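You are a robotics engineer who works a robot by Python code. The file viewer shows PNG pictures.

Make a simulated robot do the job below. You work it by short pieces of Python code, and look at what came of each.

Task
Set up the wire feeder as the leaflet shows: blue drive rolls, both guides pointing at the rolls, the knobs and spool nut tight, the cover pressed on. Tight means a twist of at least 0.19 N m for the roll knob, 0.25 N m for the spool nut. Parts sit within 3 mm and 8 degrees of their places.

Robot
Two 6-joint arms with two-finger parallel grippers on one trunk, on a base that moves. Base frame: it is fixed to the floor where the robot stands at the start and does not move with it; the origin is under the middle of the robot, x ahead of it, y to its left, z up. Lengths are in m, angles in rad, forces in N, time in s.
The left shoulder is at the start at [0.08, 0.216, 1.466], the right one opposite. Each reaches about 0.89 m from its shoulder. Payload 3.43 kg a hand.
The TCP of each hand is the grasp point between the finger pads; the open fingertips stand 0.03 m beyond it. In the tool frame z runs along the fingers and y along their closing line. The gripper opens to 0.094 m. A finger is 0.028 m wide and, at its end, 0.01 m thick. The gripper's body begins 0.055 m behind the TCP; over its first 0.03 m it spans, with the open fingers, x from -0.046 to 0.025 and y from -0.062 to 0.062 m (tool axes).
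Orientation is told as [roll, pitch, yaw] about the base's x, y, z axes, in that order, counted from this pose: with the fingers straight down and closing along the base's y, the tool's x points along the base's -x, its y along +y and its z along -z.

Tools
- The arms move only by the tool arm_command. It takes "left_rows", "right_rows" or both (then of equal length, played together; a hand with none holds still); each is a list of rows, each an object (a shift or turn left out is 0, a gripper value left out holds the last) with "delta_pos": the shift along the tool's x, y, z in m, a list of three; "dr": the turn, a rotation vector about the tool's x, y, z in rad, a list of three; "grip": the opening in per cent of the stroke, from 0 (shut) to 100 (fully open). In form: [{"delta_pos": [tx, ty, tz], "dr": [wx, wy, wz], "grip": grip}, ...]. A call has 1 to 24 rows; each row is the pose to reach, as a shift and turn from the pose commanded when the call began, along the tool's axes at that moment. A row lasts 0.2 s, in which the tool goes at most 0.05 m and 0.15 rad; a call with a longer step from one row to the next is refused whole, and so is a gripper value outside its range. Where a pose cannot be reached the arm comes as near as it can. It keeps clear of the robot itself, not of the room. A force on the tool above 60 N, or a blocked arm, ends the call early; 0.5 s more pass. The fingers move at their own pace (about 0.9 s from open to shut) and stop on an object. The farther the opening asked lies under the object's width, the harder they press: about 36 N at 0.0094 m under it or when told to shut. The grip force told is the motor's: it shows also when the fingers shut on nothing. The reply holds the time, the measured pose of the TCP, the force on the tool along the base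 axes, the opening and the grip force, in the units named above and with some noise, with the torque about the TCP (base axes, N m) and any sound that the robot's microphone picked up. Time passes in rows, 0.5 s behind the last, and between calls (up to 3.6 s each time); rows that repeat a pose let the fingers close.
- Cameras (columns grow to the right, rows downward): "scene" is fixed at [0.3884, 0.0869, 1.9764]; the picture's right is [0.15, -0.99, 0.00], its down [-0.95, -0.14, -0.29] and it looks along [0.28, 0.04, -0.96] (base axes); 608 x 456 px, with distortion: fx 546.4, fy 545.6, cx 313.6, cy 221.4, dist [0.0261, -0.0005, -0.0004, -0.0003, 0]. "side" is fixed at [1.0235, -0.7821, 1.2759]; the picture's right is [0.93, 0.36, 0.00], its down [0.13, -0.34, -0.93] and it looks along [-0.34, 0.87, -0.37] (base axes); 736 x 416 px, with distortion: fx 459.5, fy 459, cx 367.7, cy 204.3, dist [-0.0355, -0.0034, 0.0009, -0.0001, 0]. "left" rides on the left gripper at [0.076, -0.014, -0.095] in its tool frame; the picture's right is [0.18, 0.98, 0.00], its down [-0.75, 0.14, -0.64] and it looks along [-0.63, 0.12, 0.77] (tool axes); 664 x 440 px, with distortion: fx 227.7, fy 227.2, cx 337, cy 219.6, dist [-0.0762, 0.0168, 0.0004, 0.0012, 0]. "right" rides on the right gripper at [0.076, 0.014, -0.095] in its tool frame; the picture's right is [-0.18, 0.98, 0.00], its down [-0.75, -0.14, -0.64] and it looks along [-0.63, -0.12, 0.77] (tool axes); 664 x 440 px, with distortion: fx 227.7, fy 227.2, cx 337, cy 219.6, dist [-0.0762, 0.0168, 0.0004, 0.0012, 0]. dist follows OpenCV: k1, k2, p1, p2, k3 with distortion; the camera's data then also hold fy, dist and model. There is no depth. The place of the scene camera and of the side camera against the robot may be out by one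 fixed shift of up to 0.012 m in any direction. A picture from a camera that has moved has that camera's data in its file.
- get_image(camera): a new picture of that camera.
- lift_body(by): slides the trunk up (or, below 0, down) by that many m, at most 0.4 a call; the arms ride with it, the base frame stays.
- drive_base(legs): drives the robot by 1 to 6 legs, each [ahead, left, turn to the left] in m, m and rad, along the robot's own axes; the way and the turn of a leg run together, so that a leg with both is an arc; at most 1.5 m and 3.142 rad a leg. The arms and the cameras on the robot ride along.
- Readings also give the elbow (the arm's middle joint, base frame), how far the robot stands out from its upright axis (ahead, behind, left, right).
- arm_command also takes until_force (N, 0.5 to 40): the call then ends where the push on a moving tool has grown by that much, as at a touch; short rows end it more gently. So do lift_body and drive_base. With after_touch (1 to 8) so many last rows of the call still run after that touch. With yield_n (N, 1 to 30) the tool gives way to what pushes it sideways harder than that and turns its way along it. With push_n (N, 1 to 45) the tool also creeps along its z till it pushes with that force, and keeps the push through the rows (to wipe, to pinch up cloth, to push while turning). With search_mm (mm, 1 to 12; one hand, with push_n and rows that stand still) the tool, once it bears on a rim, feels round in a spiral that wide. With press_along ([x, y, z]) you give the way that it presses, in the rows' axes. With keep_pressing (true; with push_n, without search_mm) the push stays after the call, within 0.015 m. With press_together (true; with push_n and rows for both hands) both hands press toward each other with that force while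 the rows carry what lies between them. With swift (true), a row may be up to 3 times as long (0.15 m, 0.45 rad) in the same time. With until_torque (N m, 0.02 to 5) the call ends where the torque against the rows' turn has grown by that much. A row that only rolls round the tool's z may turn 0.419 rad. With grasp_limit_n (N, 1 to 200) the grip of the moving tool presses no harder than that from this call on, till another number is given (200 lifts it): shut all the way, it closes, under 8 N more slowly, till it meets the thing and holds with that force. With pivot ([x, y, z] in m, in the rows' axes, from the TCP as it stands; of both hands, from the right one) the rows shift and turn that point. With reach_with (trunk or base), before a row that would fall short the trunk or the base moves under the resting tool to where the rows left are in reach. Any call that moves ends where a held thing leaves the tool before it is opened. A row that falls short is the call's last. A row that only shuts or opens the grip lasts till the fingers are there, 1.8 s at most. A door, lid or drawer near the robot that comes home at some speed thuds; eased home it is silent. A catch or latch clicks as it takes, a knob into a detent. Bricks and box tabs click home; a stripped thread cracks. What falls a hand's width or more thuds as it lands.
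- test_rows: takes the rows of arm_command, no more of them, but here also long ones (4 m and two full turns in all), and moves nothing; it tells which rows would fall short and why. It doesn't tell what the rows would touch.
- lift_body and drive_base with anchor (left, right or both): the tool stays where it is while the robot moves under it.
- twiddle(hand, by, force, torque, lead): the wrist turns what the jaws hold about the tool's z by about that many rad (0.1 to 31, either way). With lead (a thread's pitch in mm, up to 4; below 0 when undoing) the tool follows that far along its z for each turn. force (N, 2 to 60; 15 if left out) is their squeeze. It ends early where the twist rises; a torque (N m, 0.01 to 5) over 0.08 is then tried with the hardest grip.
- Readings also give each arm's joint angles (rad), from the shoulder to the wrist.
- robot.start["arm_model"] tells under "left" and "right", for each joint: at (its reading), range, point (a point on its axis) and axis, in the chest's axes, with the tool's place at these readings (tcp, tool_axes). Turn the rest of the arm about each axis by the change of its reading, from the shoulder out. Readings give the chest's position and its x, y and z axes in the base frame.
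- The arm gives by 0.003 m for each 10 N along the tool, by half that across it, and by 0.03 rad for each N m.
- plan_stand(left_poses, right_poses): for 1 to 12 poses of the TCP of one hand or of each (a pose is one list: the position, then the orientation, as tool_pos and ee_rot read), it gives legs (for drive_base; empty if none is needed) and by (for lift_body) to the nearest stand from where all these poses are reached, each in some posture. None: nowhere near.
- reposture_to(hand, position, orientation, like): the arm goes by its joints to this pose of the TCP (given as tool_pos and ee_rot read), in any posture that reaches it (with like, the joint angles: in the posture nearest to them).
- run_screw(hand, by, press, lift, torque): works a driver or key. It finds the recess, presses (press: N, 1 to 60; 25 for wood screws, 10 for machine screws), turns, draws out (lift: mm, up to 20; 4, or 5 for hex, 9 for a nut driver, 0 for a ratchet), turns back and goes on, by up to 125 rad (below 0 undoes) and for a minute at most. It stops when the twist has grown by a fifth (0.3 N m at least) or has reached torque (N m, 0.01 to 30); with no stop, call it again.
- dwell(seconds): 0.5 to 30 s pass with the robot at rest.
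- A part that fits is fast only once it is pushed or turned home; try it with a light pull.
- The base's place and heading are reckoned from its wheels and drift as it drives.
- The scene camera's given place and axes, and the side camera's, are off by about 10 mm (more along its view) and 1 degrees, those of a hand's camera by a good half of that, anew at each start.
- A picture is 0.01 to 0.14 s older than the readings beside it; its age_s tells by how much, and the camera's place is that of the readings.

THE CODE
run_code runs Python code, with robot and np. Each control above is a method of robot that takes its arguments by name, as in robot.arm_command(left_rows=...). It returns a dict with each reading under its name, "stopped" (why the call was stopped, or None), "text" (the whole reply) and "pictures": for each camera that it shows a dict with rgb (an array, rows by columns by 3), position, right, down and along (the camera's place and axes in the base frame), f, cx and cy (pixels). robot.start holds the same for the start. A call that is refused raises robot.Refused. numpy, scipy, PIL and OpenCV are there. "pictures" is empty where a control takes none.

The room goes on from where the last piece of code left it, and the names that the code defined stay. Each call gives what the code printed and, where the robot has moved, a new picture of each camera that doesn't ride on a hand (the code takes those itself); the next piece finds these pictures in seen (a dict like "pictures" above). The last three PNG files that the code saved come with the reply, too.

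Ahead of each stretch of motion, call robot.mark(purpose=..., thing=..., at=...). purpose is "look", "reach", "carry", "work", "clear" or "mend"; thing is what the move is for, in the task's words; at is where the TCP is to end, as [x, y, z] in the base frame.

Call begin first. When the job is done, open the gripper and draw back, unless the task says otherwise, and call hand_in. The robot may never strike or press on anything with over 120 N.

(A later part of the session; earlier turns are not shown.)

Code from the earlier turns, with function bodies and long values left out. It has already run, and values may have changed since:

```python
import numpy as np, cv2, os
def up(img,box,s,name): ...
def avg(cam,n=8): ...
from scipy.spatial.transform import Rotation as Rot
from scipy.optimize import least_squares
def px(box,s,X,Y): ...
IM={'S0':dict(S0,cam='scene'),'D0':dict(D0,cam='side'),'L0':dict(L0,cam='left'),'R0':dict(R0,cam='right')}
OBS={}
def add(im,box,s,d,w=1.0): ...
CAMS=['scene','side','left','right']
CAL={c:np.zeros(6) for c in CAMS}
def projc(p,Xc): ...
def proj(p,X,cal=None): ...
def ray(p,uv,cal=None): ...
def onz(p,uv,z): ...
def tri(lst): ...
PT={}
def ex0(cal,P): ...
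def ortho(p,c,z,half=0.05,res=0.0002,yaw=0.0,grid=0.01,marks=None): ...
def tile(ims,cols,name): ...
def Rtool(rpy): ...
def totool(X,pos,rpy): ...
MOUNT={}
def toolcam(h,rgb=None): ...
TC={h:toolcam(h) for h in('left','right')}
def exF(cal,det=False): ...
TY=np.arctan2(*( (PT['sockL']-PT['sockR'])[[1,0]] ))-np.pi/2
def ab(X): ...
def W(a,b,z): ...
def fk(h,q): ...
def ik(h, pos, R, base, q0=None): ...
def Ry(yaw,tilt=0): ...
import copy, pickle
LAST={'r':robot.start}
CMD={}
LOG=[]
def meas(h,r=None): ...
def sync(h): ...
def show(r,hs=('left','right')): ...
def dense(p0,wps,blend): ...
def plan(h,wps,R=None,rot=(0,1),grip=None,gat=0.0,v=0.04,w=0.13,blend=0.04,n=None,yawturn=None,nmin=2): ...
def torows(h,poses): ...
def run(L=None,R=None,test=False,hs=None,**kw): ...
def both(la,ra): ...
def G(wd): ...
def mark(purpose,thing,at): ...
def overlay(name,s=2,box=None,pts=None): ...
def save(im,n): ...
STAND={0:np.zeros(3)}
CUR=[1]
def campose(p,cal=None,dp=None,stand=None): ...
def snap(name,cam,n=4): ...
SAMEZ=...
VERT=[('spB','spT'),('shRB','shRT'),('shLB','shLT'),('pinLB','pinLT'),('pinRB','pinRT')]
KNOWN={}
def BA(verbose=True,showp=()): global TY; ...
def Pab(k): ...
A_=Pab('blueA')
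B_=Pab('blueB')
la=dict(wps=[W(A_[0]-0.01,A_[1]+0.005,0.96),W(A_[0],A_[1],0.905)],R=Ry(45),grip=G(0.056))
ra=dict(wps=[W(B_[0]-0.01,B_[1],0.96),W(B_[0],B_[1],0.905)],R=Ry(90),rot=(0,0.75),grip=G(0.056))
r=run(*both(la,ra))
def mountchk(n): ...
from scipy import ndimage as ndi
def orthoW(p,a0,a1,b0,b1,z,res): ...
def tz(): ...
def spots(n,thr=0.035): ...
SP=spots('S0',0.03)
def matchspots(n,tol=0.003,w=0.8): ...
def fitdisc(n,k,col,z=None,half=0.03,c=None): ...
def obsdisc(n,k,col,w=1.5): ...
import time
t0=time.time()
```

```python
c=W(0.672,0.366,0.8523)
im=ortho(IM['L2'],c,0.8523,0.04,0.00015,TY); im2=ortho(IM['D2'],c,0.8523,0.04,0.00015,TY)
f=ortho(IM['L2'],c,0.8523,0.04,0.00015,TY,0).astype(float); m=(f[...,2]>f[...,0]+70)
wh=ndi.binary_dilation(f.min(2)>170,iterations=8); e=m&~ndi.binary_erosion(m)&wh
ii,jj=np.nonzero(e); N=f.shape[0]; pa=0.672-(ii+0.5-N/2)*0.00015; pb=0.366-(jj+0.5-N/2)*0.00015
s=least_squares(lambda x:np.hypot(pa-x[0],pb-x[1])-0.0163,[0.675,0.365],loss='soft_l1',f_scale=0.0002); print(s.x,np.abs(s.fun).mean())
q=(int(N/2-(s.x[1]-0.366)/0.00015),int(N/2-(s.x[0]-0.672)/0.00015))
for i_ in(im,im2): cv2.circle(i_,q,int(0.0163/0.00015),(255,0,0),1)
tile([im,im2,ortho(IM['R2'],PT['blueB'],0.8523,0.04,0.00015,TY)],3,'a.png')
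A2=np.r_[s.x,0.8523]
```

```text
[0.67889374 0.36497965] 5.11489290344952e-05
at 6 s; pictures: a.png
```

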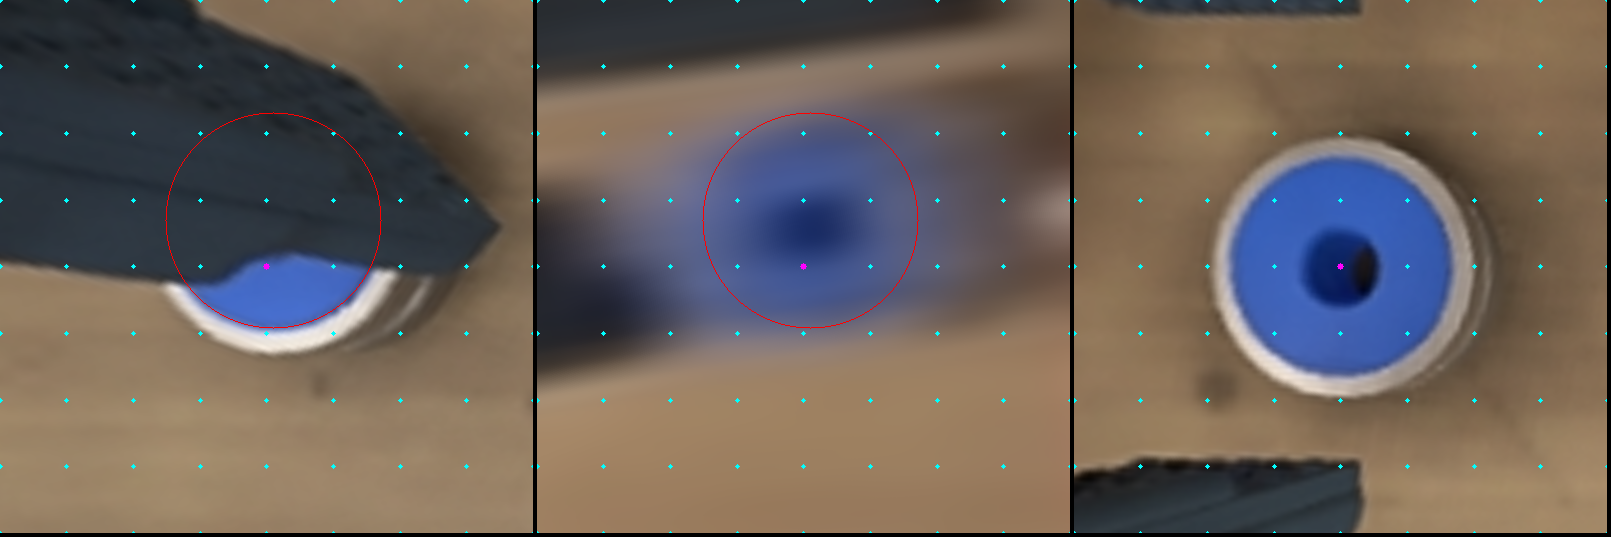

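```python
def implied(p):
    R=np.array([p['right'],p['down'],p['along']]).T; U,_,Vt=np.linalg.svd(R); R=U@Vt; mt,mR=MOUNT[p['cam']]
    Rt=R@mR.T; return np.array(p['position'])-Rt@mt,Rt
def cpose(h): return implied(dict(robot.get_image(camera=h)['pictures'][h],cam=h))
def csync(h,rot=False):
    p,R=cpose(h); print(h,'actual',ab(p).round(4),'minus cmd',((ab(p)-ab(CMD[h][0]))*1000).round(1),'mrad',(Rot.from_matrix(R@CMD[h][1].T).as_rotvec()*1000).round(1))
    CMD[h]=(p,R if rot else CMD[h][1])
def hold(poses,k,grip=None): return list(poses)+[(poses[-1][0],poses[-1][1],grip)]*k
csync('left'); csync('right')
B_=Pab('blueB')
mark('reach','blue drive rolls',W(B_[0],B_[1],0.8695))
Lp=plan('left',[W(A2[0],A2[1],0.9)],Ry(45),v=0.025)
Rp=hold(plan('right',[W(B_[0]-0.0002,B_[1]-0.0002,0.8695)],Ry(90),v=0.015),4,0)
r=run(Lp,Rp)
snap('L3','left'); snap('R3','right'); csync('left'); csync('right')
X,dia=fitdisc('L3',None,'blue',c=W(*A2)); print(ab(X),dia)
save(overlay('L3',3,(200,100,480,290),{}),'a.png'); save(overlay('R3',3,(200,100,480,290),{}),'b.png')
```

```text
left actual [0.7038 0.3069 0.9046] minus cmd [ 0.4 -0.3 -0.4] mrad [-1.   6.8 -5. ]
right actual [0.9596 0.0086 0.9058] minus cmd [ 1.3 -0.1  0.8] mrad [-0. -3.  0.]
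t 8.6 stopped: None chest z 1.465
  left ab [0.6802 0.365  0.9004] rpy [ 0.2  0.1 45.1] err [ 1.4 -0.   0.4] [0.01 0.21 0.07] F [2.1, -0.1, -0.5] T [0.01, -0.01, 0.0] w 0.056 0.0 q [-0.258, 0.494, 0.0, 1.007, -0.002, -1.506, 0.435]
  right ab [0.9563 0.0093 0.8702] rpy [ 0.1  0.  89.9] err [-1.1  0.5  0.7] [-0.02  0.11 -0.12] F [0.7, 0.1, 3.6] T [-0.02, 0.03, -0.04] w 0.038 36.1 q [0.279, 0.661, 0.0, 0.618, 0.0, -1.281, -1.239]
  > left joints allow a turn about the tool's z of: [3.316, -2.443]
  > right joints allow a turn about the tool's z of: [4.189, -1.745]
left actual [0.6803 0.3635 0.9004] minus cmd [ 1.4 -1.5  0.4] mrad [-3.   5.6 -0.1]
right actual [0.9583 0.0077 0.8689] minus cmd [ 0.8 -1.  -0.6] mrad [ 0.5  2.2 -3.2]
[0.67193337 0.38120571 0.8523    ] 0.032701199195628416
at 9 s; pictures: scene, side, a.png, b.png
```

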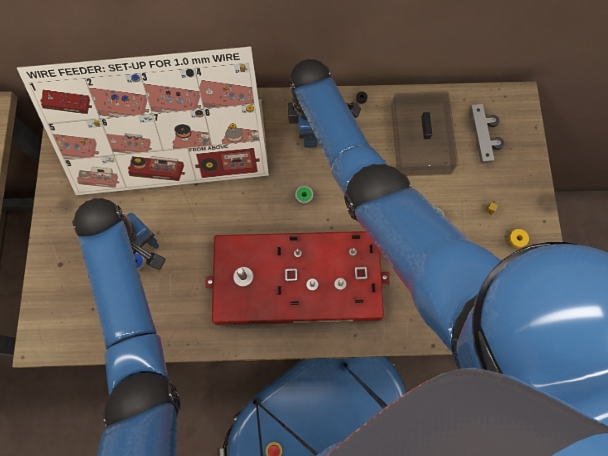

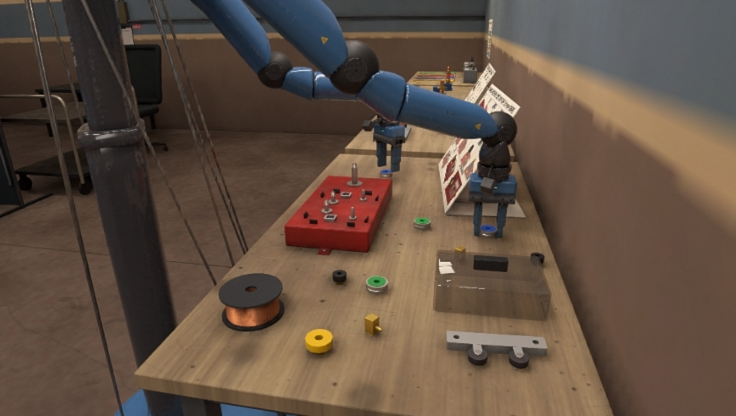

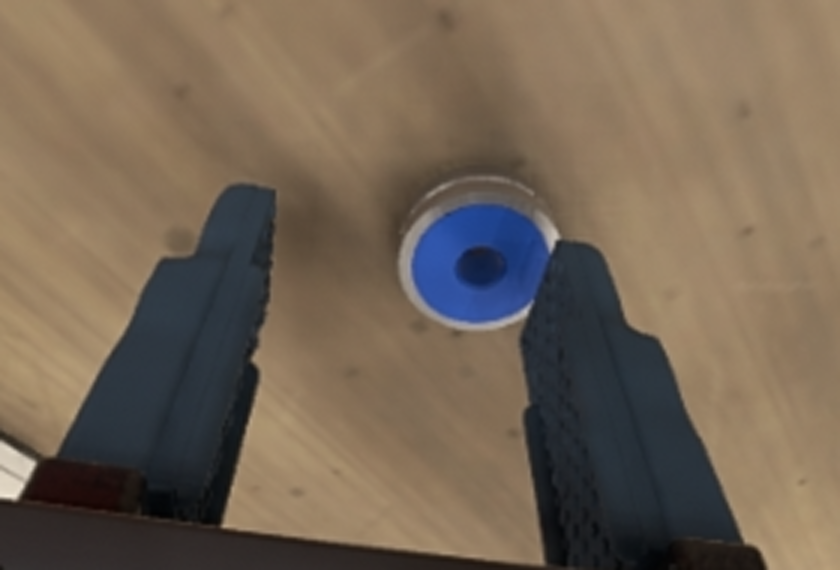

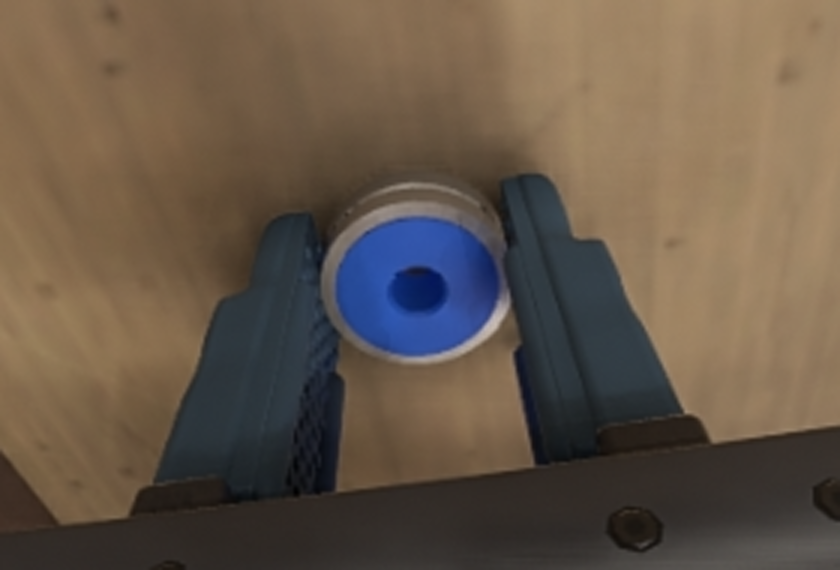

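```python
snap('L3b','left'); X,dia=fitdisc('L3b',None,'blue',c=W(0.672,0.381,0.8523)); print(ab(X),dia); A2=ab(X)
def fkw(h,r,ch=None):
    p,R,_=fk(h,r[h+'_joint angles']); Rb=Rot.from_euler('z',HEAD).as_matrix(); c=CHEST if ch is None else ch
    return Rb@p+c,Rb@R
HEAD=np.mean([np.arctan2(l['chest axes'][0][1],l['chest axes'][0][0]) for l in LOG]); CHEST=np.mean([l['chest position'] for l in LOG],0); print(HEAD,CHEST,[l['chest position'] for l in LOG])
def locate(n,tol=0.004,ks=None,verbose=True,match=True):
    p=IM[n]
    if match: matchspots(n,tol)
    ks=[k for (i,k) in OBS if i==n and k in PT]
    X=np.array([PT[k] for k in ks]); uv=np.array([OBS[(n,k)][0] for k in ks]); w=np.array([OBS[(n,k)][1] for k in ks])[:,None]
    def f(d):
        t,R=campose(p,None,d); return np.r_[((projc(p,(X-t)@R)-uv)*w/0.3).ravel(),d/[8e-4,8e-4,8e-4,2e-3,2e-3,2e-3]]
    s=least_squares(f,np.zeros(6),loss='soft_l1',x_scale=1e-3); p['dp']=s.x
    if verbose: print(n,'dp',(s.x*1000).round(1),'rms',np.sqrt(np.mean((f(s.x)[:-6]*0.3)**2)).round(2))
def vpose(n):
    p=IM[n]; t,R=campose(p); tm,Rm=campose(TC[p['cam']]); Rt=R@Rm.T; return t-Rt@tm,Rt
for n in('L3','R3'): locate(n)
for i,l in enumerate(LOG):
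    for h in('left','right'):
        p,R=fkw(h,l); pm,Rm=meas(h,l); n=h[0].upper()+str(i+1); pv,Rv=vpose(n); pc,Rc=implied(IM[n])
        print(n,'fk',ab(p).round(4),'read-fk',((ab(pm)-ab(p))*1000).round(1),'cam-fk',((ab(pc)-ab(p))*1000).round(1),'vis-fk',((ab(pv)-ab(p))*1000).round(1),'rot read/cam/vis',*[(Rot.from_matrix(x@R.T).as_rotvec()*1000).round(1) for x in(Rm,Rc,Rv)])
```

```text
[0.67200683 0.38163152 0.8523    ] 0.0330713285026094
0.7657863584582384 [0.2546     0.00233333 1.4652    ] [[0.254, 0.0016, 1.4656], [0.2548, 0.0027, 1.465], [0.255, 0.0027, 1.465]]
L3 matched 28 [ 0.   0.2 -0.4]
L3 dp [ 0.4  0.6 -0.9 -0.   0.1  2. ] rms 0.33
R3 matched 17 [ 1.2  0.5 -0.5]
R3 dp [-0.5 -0.8  1.1 -0.3  0.1  1.9] rms 0.24
L1 fk [0.523  0.4298 1.0001] read-fk [-0.7 -0.1 -0.3] cam-fk [-0.3 -0.4 -0.9] vis-fk [-0.4 -0.3 -0.6] rot read/cam/vis [ 2.6 -1.2  0.1] [-0.5 -1.5  1.9] [ 0.2 -1.5  1.1]
R1 fk [0.7776 0.0395 0.9998] read-fk [ 0.4 -0.3 -0.4] cam-fk [-0.8 -1.5  0.6] vis-fk [-1.2 -0.9  0.5] rot read/cam/vis [-0.1  0.2  0.3] [ 1.6 -2.6 -1.8] [ 1.6 -2.  -0.2]
L2 fk [0.7041 0.3072 0.906 ] read-fk [ 1.3  1.3 -0.5] cam-fk [-0.4 -0.3 -1.3] vis-fk [ 0.1 -0.9 -1.3] rot read/cam/vis [-1.8  1.1  1.2] [-1.1  1.6  0.3] [-2.1  0.4  0.2]
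R2 fk [0.9584 0.01   0.9056] read-fk [0.3 0.9 0.5] cam-fk [ 1.2 -1.5  0.2] vis-fk [ 1.4 -1.7  0.2] rot read/cam/vis [-0.9 -0.1  0.9] [1.6 0.3 0.4] [1.3 0.2 0.2]
L3 fk [0.6794 0.3645 0.8999] read-fk [0.9 0.5 0.5] cam-fk [ 0.9 -1.   0.5] vis-fk [ 1.2 -0.4 -0.4] rot read/cam/vis [ 0.6 -1.5 -0.8] [-2.5  0.5 -2.1] [-2.5  0.6 -0.1]
R3 fk [0.956  0.0093 0.8703] read-fk [ 0.3 -0.  -0.1] cam-fk [ 2.2 -1.6 -1.4] vis-fk [ 1.4 -2.3 -0.3] rot read/cam/vis [ 0.6  0.4 -1.8] [ 1.4  0.6 -2.8] [ 1.1  0.7 -0.9]
at 9 s; pictures: none, as the robot has not moved
```

```python
def fused(h,r,ch=None,head=None):
    p,R,_=fk(h,r[h+'_joint angles']); Rb=Rot.from_euler('z',HEAD if head is None else head).as_matrix(); c=CHEST if ch is None else ch
    p,R=Rb@p+c,Rb@R; pm,Rm=meas(h,r)
    return 0.75*p+0.25*pm, Rot.from_rotvec(0.25*Rot.from_matrix(Rm@R.T).as_rotvec()).as_matrix()@R
def setpose(p,tp):
    mt,mR=MOUNT[p['cam']]; R=tp[1]@mR; p['tool']=tp
    p.update(position=tp[0]+tp[1]@mt,right=R[:,0],down=R[:,1],along=R[:,2]); p['dp']=np.zeros(6)
CHEST=np.array([0.2549,0.0026,1.4650])
for h in('left','right'):
    setpose(IM[h[0].upper()+'0'],fused(h,robot.start,np.array([0,0,1.465]),0.0))
    for i,l in enumerate(LOG): setpose(IM[h[0].upper()+str(i+1)],fused(h,l))
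def snap(name,cam,n=4):
    p=dict(avg(cam,n),cam=cam); p['stand']=CUR[0] if cam in('left','right') else 0; p['dp']=np.zeros(6)
    if cam in('left','right'): setpose(p,fused(cam,LAST['r'])); p['cmd']=copy.deepcopy(CMD[cam]); p['w']=LAST['r'][cam+'_width']
    IM[name]=p; return p
def BA(verbose=True,showp=(),iters=6,showim=None):
    global TY
    cnt={}
    for (_,k) in OBS: cnt[k]=cnt.get(k,0)+1
    vk={k for v in VERT for k in v}
    names=sorted(k for k in cnt if cnt[k]>=2 or k in vk)
    for k in names:
        if k not in PT: PT[k]=tri([(IM[i],o[0]) for (i,kk),o in OBS.items() if kk==k])
    ni={k:i for i,k in enumerate(names)}
    DAT={}
    for (i,k),(uv,w) in OBS.items():
        if k in ni: DAT.setdefault(i,[]).append((k,uv,w))
    ims=list(DAT); hims=[i for i in ims if IM[i]['cam'] in('left','right')]
    sts=sorted(STAND); o1=24; o2=o1+3*len(sts); o3=o2+6*len(hims)
    x=np.concatenate([CAL[c] for c in CAMS]+[STAND[s] for s in sts]+[IM[i]['dp'] for i in hims]+[PT[k] for k in names]); n=len(x)
    tbl=[k for k in names if k.startswith('spot')]
    for it in range(iters):
        Hh=np.zeros((n,n)); g=np.zeros(n); rep=[]
        def acc(idx,J,r): idx=np.array(idx); Hh[np.ix_(idx,idx)]+=J.T@J; g[idx]+=J.T@r
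        for im in ims:
            p=IM[im]; ks=[d[0] for d in DAT[im]]; uv=np.array([d[1] for d in DAT[im]]); w=np.array([d[2] for d in DAT[im]])/0.3
            ci=6*CAMS.index(p['cam']); idx=list(range(ci,ci+6)); hd=im in hims; hs=p['stand'] in sts
            if hd: j=o2+6*hims.index(im); idx+=list(range(j,j+6))
            if hs: j=o1+3*sts.index(p['stand']); idx+=list(range(j,j+3))
            PP=np.array([x[o3+3*ni[k]:o3+3*ni[k]+3] for k in ks])
            def F(y,PP):
                t,R=campose(p,y[:6],y[6:12] if hd else np.zeros(6),y[-3:] if hs else np.zeros(3)); return projc(p,(PP-t)@R)
            y=x[idx]; u0=F(y,PP); e=u0-uv
            Jc=np.stack([(F(y+1e-6*np.eye(len(y))[a],PP)-u0)/1e-6 for a in range(len(y))],-1)
            Jp=np.stack([(F(y,PP+1e-6*np.eye(3)[a])-u0)/1e-6 for a in range(3)],-1)
            ww=w/np.sqrt(1+(np.linalg.norm(e,axis=1)*w/2.0)**2)
            for m,k in enumerate(ks): acc(idx+list(range(o3+3*ni[k],o3+3*ni[k]+3)),np.c_[Jc[m],Jp[m]]*ww[m],e[m]*ww[m])
            rep.append((im,len(ks),{k:np.round(ee,1).tolist() for k,ee in zip(ks,e) if np.abs(ee).max()>0.7 and not k.startswith('spot')},'med',np.median(np.linalg.norm(e,axis=1)).round(2),*((y[6:12]*1000).round(1).tolist() if hd else [])))
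        def prior(i0,sg,mu=0): sg=np.array(sg,float); idx=list(range(i0,i0+len(sg))); acc(idx,np.diag(1/sg),(x[idx]-mu)/sg)
        for i,c in enumerate(CAMS): prior(6*i,[0.012]*6 if i<2 else [0.004]*3+[0.009]*3)
        for i in range(len(sts)): prior(o1+3*i,[0.02,0.02,0.03])
        for i,im in enumerate(hims): prior(o2+6*i,np.array([4e-4]*3+[1e-3]*3)*IM[im].get('loose',1))
        fe=lambda y: np.array(exF({'left':y[:6],'right':y[6:]}))*2
        y=x[12:24]; e=fe(y); acc(list(range(12,24)),np.stack([(fe(y+1e-6*np.eye(12)[a])-e)/1e-6 for a in range(12)],-1),e)
        for grp in SAMEZ+[tbl]:
            idx=[o3+3*ni[k]+2 for k in grp if k in ni]
            if len(idx)>1: J=(np.eye(len(idx))-1/len(idx))/0.0001; acc(idx,J,J@x[idx])
        for a,b in VERT:
            if a in ni and b in ni:
                for d in(0,1): idx=[o3+3*ni[a]+d,o3+3*ni[b]+d]; J=np.array([[1,-1]])/0.0001; acc(idx,J,J@x[idx])
        for k,(X,sg) in KNOWN.items():
            if k in ni: prior(o3+3*ni[k],sg,X)
        x=x-np.linalg.solve(Hh+np.eye(n)*100,g)
    for i,c in enumerate(CAMS): CAL[c]=x[6*i:6*i+6]
    for i,k in enumerate(sts): STAND[k]=x[o1+3*i:o1+3*i+3]
    for i,im in enumerate(hims): IM[im]['dp']=x[o2+6*i:o2+6*i+6]
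    for i,k in enumerate(names): PT[k]=x[o3+3*i:o3+3*i+3]
    for k in PT:
        if k.startswith('spot') and k not in ni: PT[k]=onz(IM['S0'],OBS[('S0',k)][0],np.mean([PT[j][2] for j in tbl]))
    if verbose:
        for r_ in rep:
            if showim is None or r_[0] in showim: print(*r_)
        for c in CAMS[2:]: print(c,np.round(CAL[c][:3]*1000,1),np.round(np.degrees(CAL[c][3:]),2))
        print('stand',STAND,'feeder yaw-TY',np.degrees(np.arctan2(*((PT['spB']-PT['sockR'])[[1,0]]))-np.pi/2-TY).round(2),'table z',round(tz(),4))
        for k in names:
            if not k.startswith('spot') and (not showp or k in showp): print(k,ab(PT[k]).round(4))
t0=time.time(); BA(); print(time.time()-t0)
X,dia=fitdisc('L3',None,'blue',c=W(0.672,0.381,PT['blueB'][2])); print(ab(X),dia); A2=ab(X)
for n in('L3','R3'): print(n,ab(vpose(n)[0]).round(4),ab(IM[n]['tool'][0]).round(4))
```

```text
S0 212 {'spT': [-0.9, -0.6]} med 0.09
D0 86 {} med 0.12
L0 78 {'shRT': [-1.0, -0.6]} med 0.12 0.1 -0.2 -0.1 0.1 -0.1 -0.1
R0 16 {} med 0.13 -0.1 0.2 -0.1 0.1 0.4 0.5
L1 44 {} med 0.07 -0.1 -0.1 0.2 0.2 -0.3 0.2
R1 88 {'guideA': [-2.2, 0.1], 'knob2': [-0.5, 0.8], 'pinLB': [-0.3, -1.0]} med 0.08 -0.9 0.5 0.4 0.6 0.6 0.5
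L2 33 {} med 0.07 -0.4 -0.5 -0.5 -0.7 0.2 -0.4
R2 22 {} med 0.08 0.3 0.2 0.0 0.1 -0.4 0.1
L3 28 {} med 0.09 0.5 -0.0 0.1 -0.1 -0.2 -0.3
R3 17 {} med 0.13 0.5 -0.1 -0.1 0.0 -0.3 -0.5
left [ 2.2 -4.3  2.8] [-0.69 -0.35 -0.48]
right [-3.2  3.2 -0.4] [0.47 0.87 0.14]
stand {0: array([-0.00216703,  0.00523186, -0.01564426])} feeder yaw-TY 0.04 table z 0.8372
barH1 [ 0.8948 -0.3824  0.8512]
barH2 [ 1.0068 -0.374   0.8512]
blueA [0.7028 0.307  0.8529]
blueB [0.9571 0.0107 0.8529]
boltR [ 0.6258 -0.1368  0.8428]
green1 [0.8109 0.0272 0.8529]
green2 [ 0.7549 -0.2532  0.8529]
guideA [ 0.8969 -0.1225  0.8646]
guideB [ 0.7694 -0.3758  0.8646]
knob1 [ 0.6849 -0.2436  0.8565]
knob2 [ 1.0451 -0.1091  0.8565]
nut [ 0.7013 -0.4255  0.8558]
pinLB [0.6708 0.0434 0.8907]
pinLT [0.6708 0.0435 0.9136]
pinRB [ 0.6707 -0.0688  0.8907]
pinRT [ 0.6707 -0.0688  0.9136]
shLB [0.6055 0.0152 0.8911]
shLT [0.6055 0.0152 0.9147]
shRB [ 0.6056 -0.0409  0.8911]
shRT [ 0.6056 -0.0409  0.9147]
sockL [0.6254 0.0575 0.895 ]
sockR [ 0.6256 -0.0826  0.895 ]
spB [0.6254 0.1531 0.8886]
spT [0.6254 0.1531 0.9429]
spool [ 0.5701 -0.3609  0.8817]
0.6206779479980469
[0.671884   0.38223933 0.85290579] 0.032879814972772155
L3 [0.6804 0.3647 0.9   ] [0.6799 0.3648 0.8999]
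R3 [0.9569 0.0092 0.8701] [0.9564 0.0095 0.8701]
at 9 s; pictures: none, as the robot has not moved
```

```python
def vsync(n,rot=False):
    h=IM[n]['cam']; p,R=vpose(n); print(n,'vis',ab(p).round(4),'minus cmd',((ab(p)-ab(CMD[h][0]))*1000).round(1),'mrad',(Rot.from_matrix(R@CMD[h][1].T).as_rotvec()*1000).round(1))
    CMD[h]=(p,R if rot else CMD[h][1])
def fsync(h,rot=False):
    p,R=fused(h,LAST['r']); CMD[h]=(p,R if rot else CMD[h][1])
def intool(n,col,z,c=(0,0),half=0.03):
    # centre of a coloured disc in the tool frame, at tool depth z
    p=dict(TC[IM[n]['cam']],rgb=IM[n]['rgb']); IM['_t']=p
    X,dia=fitdisc('_t',None,col,c=[c[0],c[1],z],half=half); IM.pop('_t'); return X,dia
vsync('L3',True); vsync('R3',True)
print('right roll in tool',intool('R3','blue',0.8701-0.8529))
mark('reach','blue drive roll',W(A2[0],A2[1],0.870))
r=run(plan('left',[W(A2[0],A2[1],0.897),W(A2[0],A2[1],0.870)],Ry(45),v=0.012,blend=0.012),until_force=8)
snap('L4','left'); print(intool('L4','blue',0.870-0.8529))
save(overlay('L4',3,(200,100,480,290),{}),'a.png')
```

```text
L3 vis [0.6804 0.3647 0.9   ] minus cmd [ 0.2  1.2 -0.4] mrad [-0.5  4.5  1.5]
R3 vis [0.9569 0.0092 0.8701] minus cmd [-1.4  1.5  1.1] mrad [-0.7  1.4 -1.3]
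right roll in tool (array([-0.00152871, -0.00025744,  0.0172    ]), np.float64(0.03305823597890675))
t 10.8 stopped: None chest z 1.465
  left ab [0.6719 0.3837 0.8696] rpy [-0.2 -0.1 45.1] err [ 0.1  1.4 -0.4] [-0.05 -0.17  0.07] F [-0.2, -0.4, 0.2] T [0.02, 0.01, 0.02] w 0.056 0.2 q [-0.216, 0.513, 0.0, 0.881, 0.002, -1.391, 0.393]
  > left joints allow a turn about the tool's z of: [3.316, -2.618]
(array([ 0.00084399, -0.00076014,  0.0171    ]), np.float64(0.03297571076998369))
at 11 s; pictures: scene, side, a.png
```

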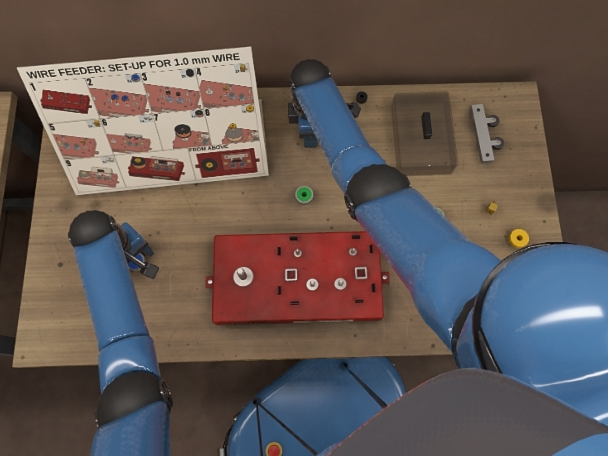

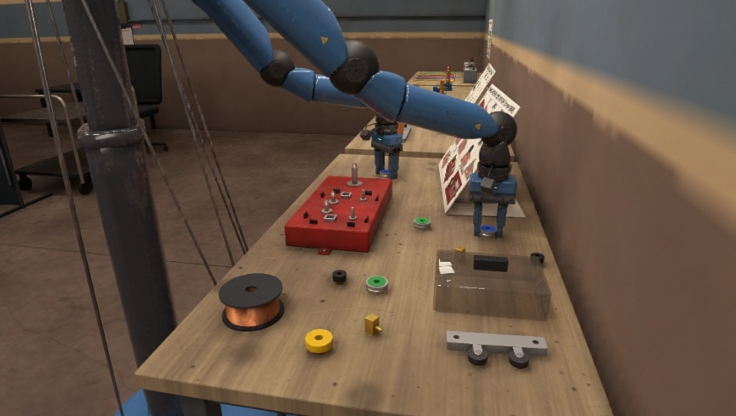

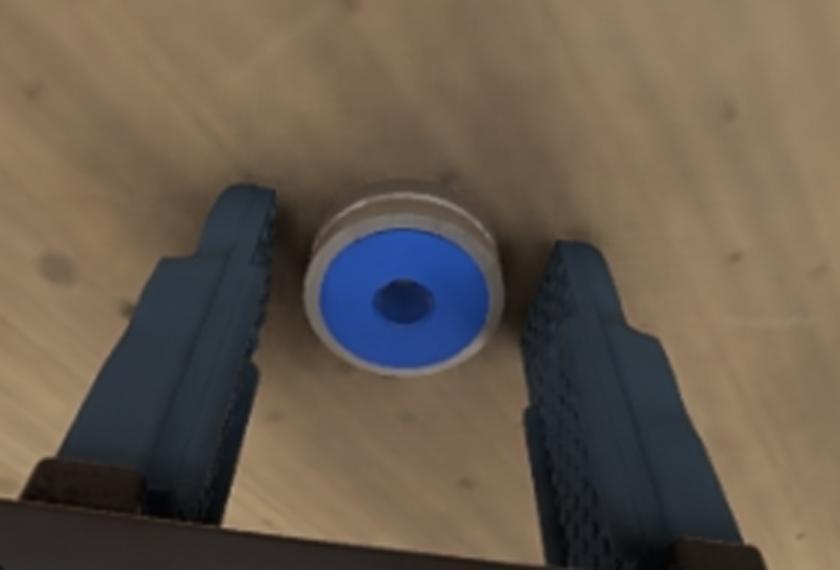

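```python
mark('reach','blue drive roll',CMD['left'][0])
r=run([(CMD['left'][0],CMD['left'][1],0)])
sL=Pab('shLT'); a0=ab(CMD['left'][0]); b0=ab(CMD['right'][0])
la=dict(wps=[W(a0[0],a0[1],0.93),W(0.655,0.28,1.003),W(0.635,0.09,1.003),W(sL[0]+0.013,sL[1]+0.022,0.968)],R=Ry(60),rot=(0.15,0.9),blend=0.05)
ra=dict(wps=[W(b0[0],b0[1],0.965),W(0.80,-0.16,0.985)],blend=0.06)
Lp,Rp=both(la,ra); print(len(Lp))
t=run(Lp,Rp,test=True)
if 'every row' in t['text']:
    mark('carry','blue drive rolls',la['wps'][-1])
    r=run(Lp,Rp)
    snap('L5','left'); snap('R5','right')
    print(intool('L5','blue',0.0171),intool('R5','blue',0.0172))
    save(overlay('L5',pts={k:v for k,v in PT.items() if 'spot' not in k}),'a.png'); save(overlay('R5',pts={k:v for k,v in PT.items() if 'spot' not in k}),'b.png')
```

```text
t 12.1 stopped: None chest z 1.465
  left ab [0.6713 0.384  0.8712] rpy [-0.2 -0.1 44.9] err [-0.6  1.7  1.2] [-0.06 -0.17 -0.1 ] F [0.0, 0.5, 0.8] T [0.03, 0.0, -0.02] w 0.0378 35.8 q [-0.218, 0.513, 0.0, 0.88, 0.002, -1.393, 0.394]
  > left joints allow a turn about the tool's z of: [3.316, -2.618]
13
every row is in reach
t 15.1 stopped: None chest z 1.4657
  left ab [0.6188 0.0385 0.9689] rpy [-0.1  0.2 59.7] err [0.3 1.3 0.9] [-0.26 -0.02 -0.32] F [-0.6, 0.3, 0.2] T [0.02, 0.07, 0.0] w 0.0378 36.2 q [-0.944, 0.271, 0.0, 1.569, 0.003, -1.838, 1.377]
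  right ab [ 0.7976 -0.1592  0.9828] rpy [ 0.2 -0.1 89.9] err [-2.4  0.8 -2.2] [0.06 0.15 0.01] F [0.2, 0.6, -0.1] T [0.01, 0.01, 0.01] w 0.038 35.3 q [0.586, 0.031, 0.0, 1.922, 0.0, -1.957, -1.546]
  > left joints allow a turn about the tool's z of: [4.363, -1.571]
  > right joints allow a turn about the tool's z of: [4.538, -1.396]
(array([9.43494041e-04, 6.06699691e-06, 1.71000000e-02]), np.float64(0.03222426481867677)) (array([-0.00146003, -0.00036641,  0.0172    ]), np.float64(0.032899945315611946))
at 15 s; pictures: scene, side, a.png, b.png
```

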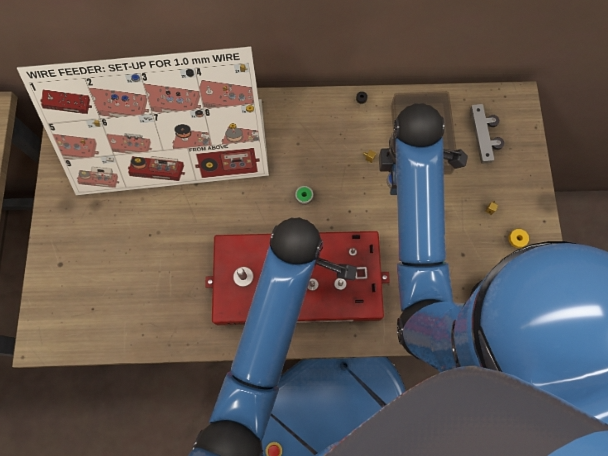

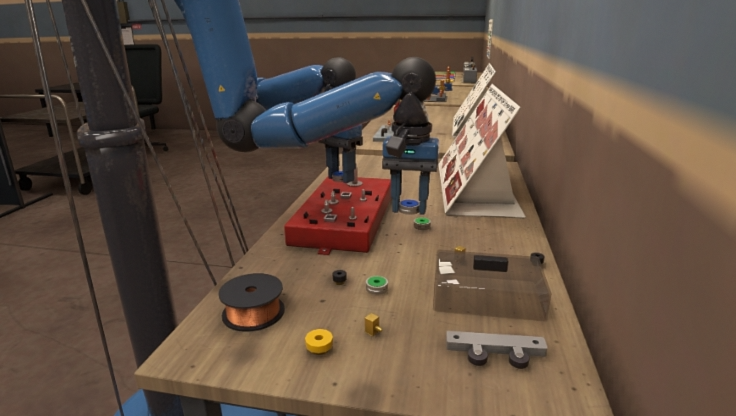

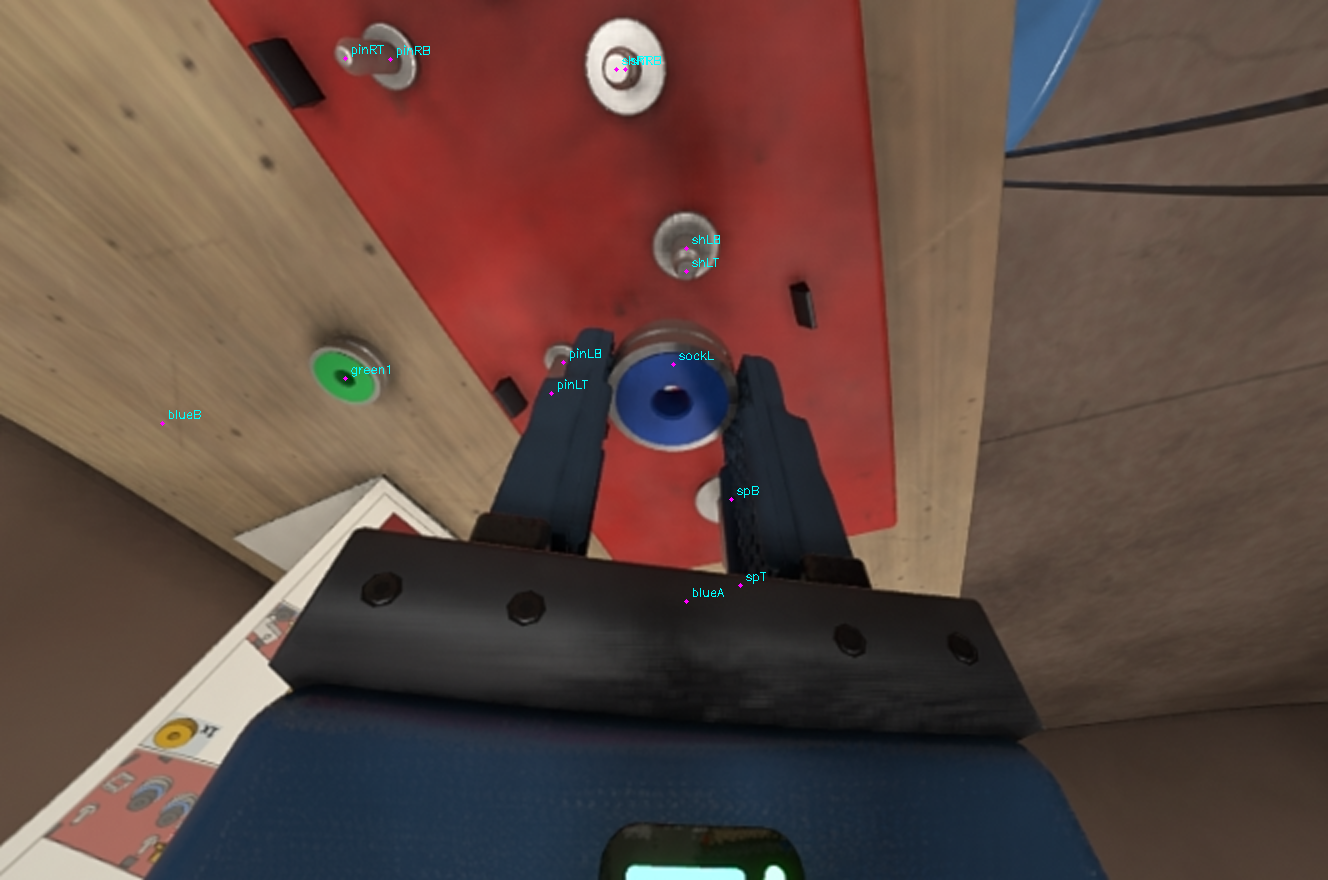

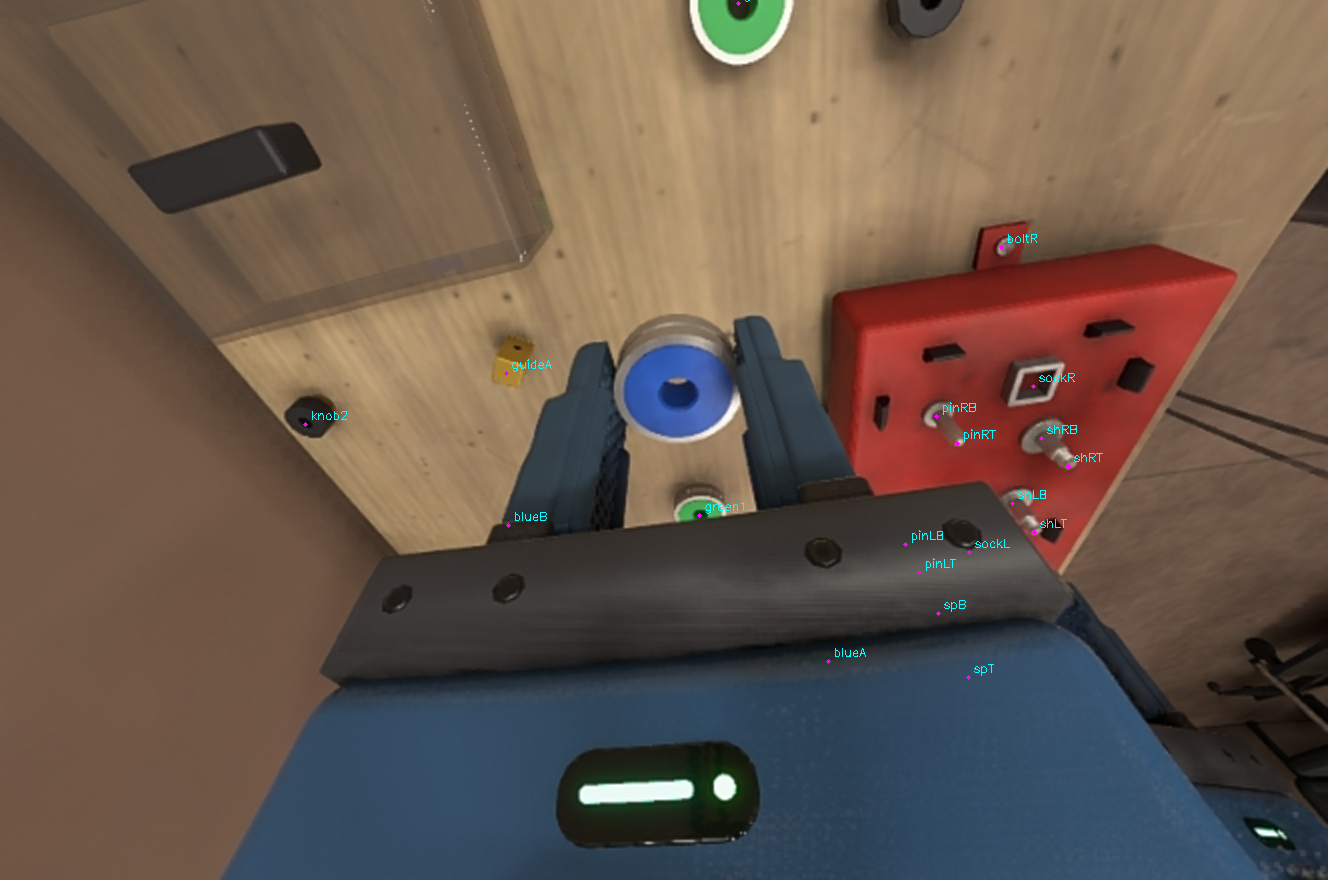

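```python
for n in('L5','R5'): locate(n)
def panel(n,k,rad=None,half=0.018,res=0.00012,X=None,grid=0.005):
    X=PT[k] if X is None else X
    im=ortho(IM[n],X,X[2],half,res,TY,grid); N=im.shape[0]
    for r_ in (rad or []): cv2.circle(im,(N//2*16,N//2*16),int(r_/res*16),(0,255,0),1,cv2.LINE_AA,4)
    cv2.putText(im,n+' '+k,(3,14),0,0.5,(255,255,0),1); return im
RAD=dict(shLB=[0.012],shRB=[0.012],shLT=[0.004],shRT=[0.004],pinLB=[0.008],pinRB=[0.008],pinLT=[0.003],pinRT=[0.003],spB=[0.02],spT=[0.006])
tile([panel('L5',k,RAD[k]) for k in('shLB','shLT','shRB','shRT','pinRB','pinRT')]+[panel('R5',k,RAD.get(k)) for k in('shRB','shRT','pinRB','pinRT','sockR')]+[panel('R0',k,RAD.get(k)) for k in('shRB','shRT','sockR','pinRB')],5,'a.png')
```

```text
L5 matched 34 [ 1.1 -0.1 -0. ]
L5 dp [ 0.5  0.4 -0.1 -0.4  2.4 -0.1] rms 0.2
R5 matched 48 [-1.1 -0.4  0. ]
R5 dp [ 1.3  1.3 -0.  -2.5  0.2  0.5] rms 0.61
at 15 s; pictures: a.png
```

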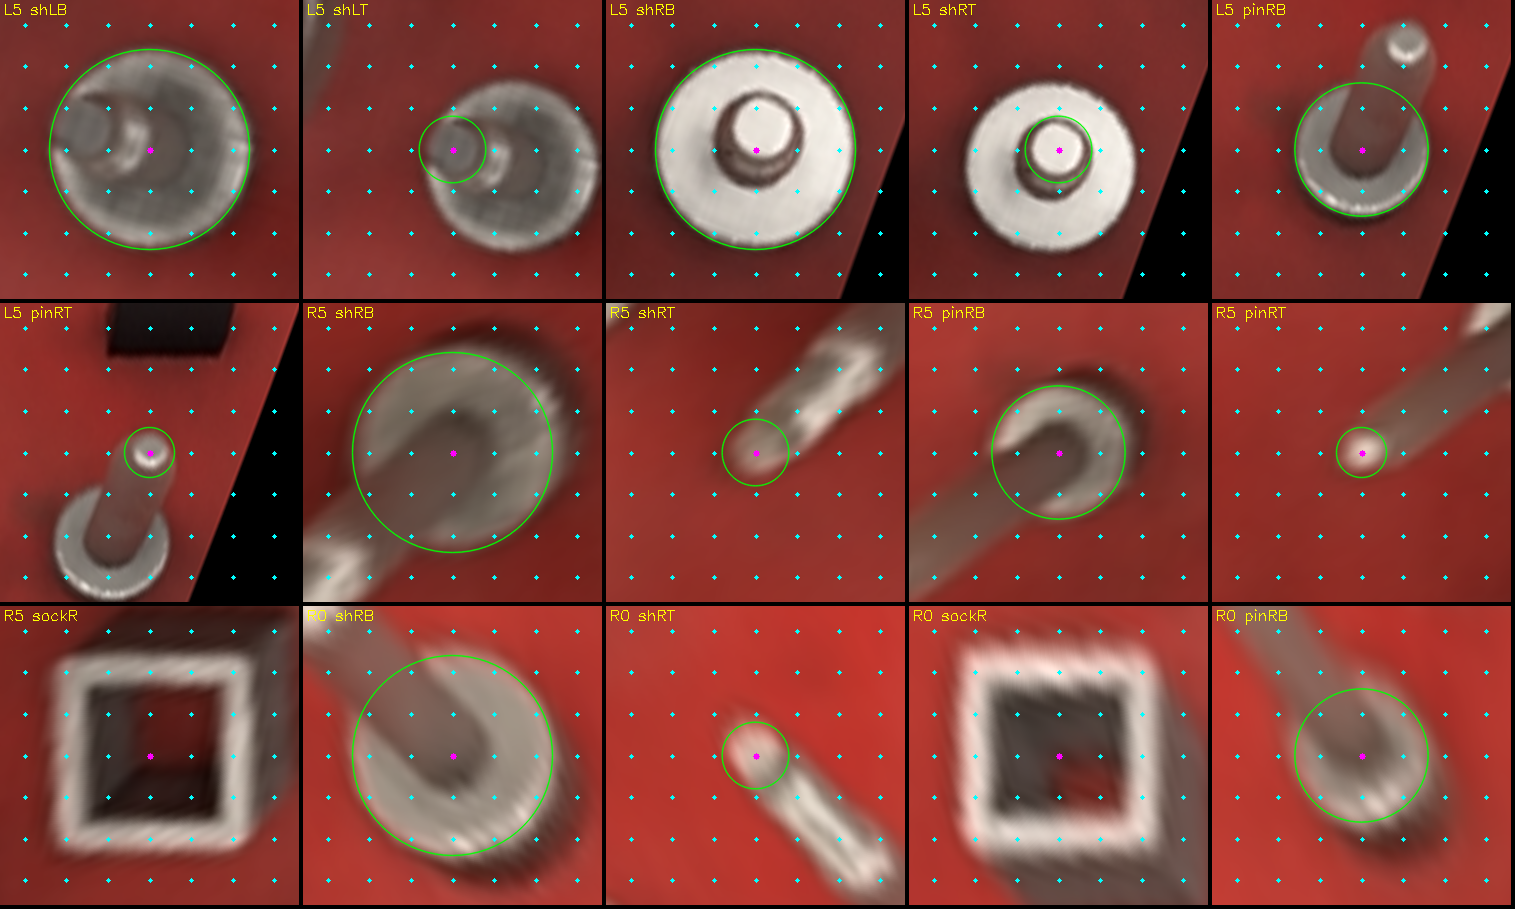

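```python
def addoff(n,k,dx,dy,res=0.00012,w=1.0,X=None):
    X=(PT[k] if X is None else X)+W(-dy*res,-dx*res,0); OBS[(n,k)]=(proj(IM[n],X)[0],w)
for k,(dx,dy) in dict(shLB=(0.5,0),shLT=(2,-3),shRB=(0,-1),shRT=(-2,-2),pinRB=(0,0),pinRT=(0,-3)).items(): addoff('L5',k,dx,dy,w=1.5)
for k,(dx,dy) in dict(shRB=(1,-1),pinRB=(0,-1),pinRT=(0,-2),sockR=(3,-3)).items(): addoff('R5',k,dx,dy)
for k in('guideA','knob2','pinLB'): OBS.pop(('R1',k))
OBS.pop(('S0','spT'))
BA(showp=('shLB','shLT','shRB','shRT','sockL','sockR','pinLT','pinRT','spT','blueB'),showim=('L5','R5'))
vsync('L5',True)
def tcpfor(X,off,R): return np.array(X)-R@np.array(off)
offL=np.array([0.0009,0.0,0.0328])   # roll's bottom centre in the tool
R_=Ry(60); sL=PT['shLT'].copy(); seat=PT['shLB'][2]
def at(X,z): return np.array([X[0],X[1],z])
p1=tcpfor(at(sL,sL[2]+0.014),offL,R_); p2=tcpfor(at(sL,sL[2]+0.003),offL,R_); print(ab(p1),ab(p2))
mark('carry','blue drive roll',tcpfor(at(sL,seat),offL,R_))
r=run(plan('left',[p1,p2],R_,v=0.015,blend=0.008))
snap('L6','left'); locate('L6'); vsync('L6',True)
p3=tcpfor(at(sL,seat-0.002),offL,R_)
r=run(plan('left',[p2-[0,0,0.001],p3],R_,v=0.005,blend=0.001),until_force=6)
snap('L7','left'); save(overlay('L7',4,(220,120,460,280),{}),'a.png')
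print('roll bottom z',fused('left',r)[0][2]-offL[2],'seat',seat)
```

```text
L5 40 {} med 0.14 -0.1 0.1 -0.3 0.2 1.1 -0.1
R5 52 {} med 0.12 0.6 0.5 -0.2 -0.1 -0.3 0.1
left [ 2.1 -4.3  2.7] [-0.7  -0.34 -0.44]
right [-3.3  3.3 -0.4] [0.51 0.87 0.17]
stand {0: array([-0.00255128,  0.00515649, -0.01571861])} feeder yaw-TY -0.05 table z 0.8372
blueB [0.957  0.0104 0.8529]
pinLT [0.6702 0.0431 0.9138]
pinRT [ 0.6703 -0.0689  0.9138]
shLB [0.6052 0.0149 0.8911]
shLT [0.6053 0.0149 0.9146]
shRB [ 0.6052 -0.041   0.8911]
shRT [ 0.6053 -0.0409  0.9146]
sockL [0.6251 0.0573 0.8949]
sockR [ 0.6252 -0.0829  0.8949]
spT [0.6254 0.153  0.9428]
L5 vis [0.6181 0.0383 0.9693] minus cmd [-0.4  1.1  1.3] mrad [-3.2 -0.3 -4.8]
[0.60570682 0.01569186 0.9614356 ] [0.60570682 0.01569186 0.9504356 ]
t 16.3 stopped: None chest z 1.4657
  left ab [0.6075 0.02   0.9595] rpy [ 0.1  0.2 60.2] err [1.8 4.3 9.1] [-0.19  0.14  0.2 ] F [0.2, -0.3, -0.5] T [-0.02, 0.0, 0.01] w 0.0378 35.7 q [-0.991, 0.258, 0.0, 1.56, 0.003, -1.817, 1.433]
  > left hand out of reach, approached as far as the arm can: row 4 (row 4: the arm would meet the robot's body; short by 0.008 m and 0.0 rad)
  > left joints allow a turn about the tool's z of: [4.363, -1.571]
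L6 matched 33 [-0.  -0.1 -0. ]
L6 dp [-0.2 -0.1  0.3  0.6  0.4 -0.7] rms 0.14
L6 vis [0.6072 0.0198 0.9611] minus cmd [ 1.5  4.1 10.6] mrad [-2.4  0.5  3.6]
t 16.8 stopped: None chest z 1.4657
  left ab [0.608  0.0189 0.9581] rpy [-0.1  0.2 60.2] err [ 2.3  3.2 36.2] [-0.23  0.03  0.2 ] F [-0.6, -0.1, -0.9] T [-0.03, -0.03, 0.01] w 0.0378 35.5 q [-0.993, 0.257, 0.0, 1.557, 0.003, -1.813, 1.435]
  > left hand out of reach, approached as far as the arm can: row 2 (row 2: the arm would meet the robot's body; short by 0.003 m and 0.0 rad)
  > left joints allow a turn about the tool's z of: [4.363, -1.571]
roll bottom z 0.9265023512678638 seat 0.8911402851517681
at 17 s; pictures: scene, side, a.png
```

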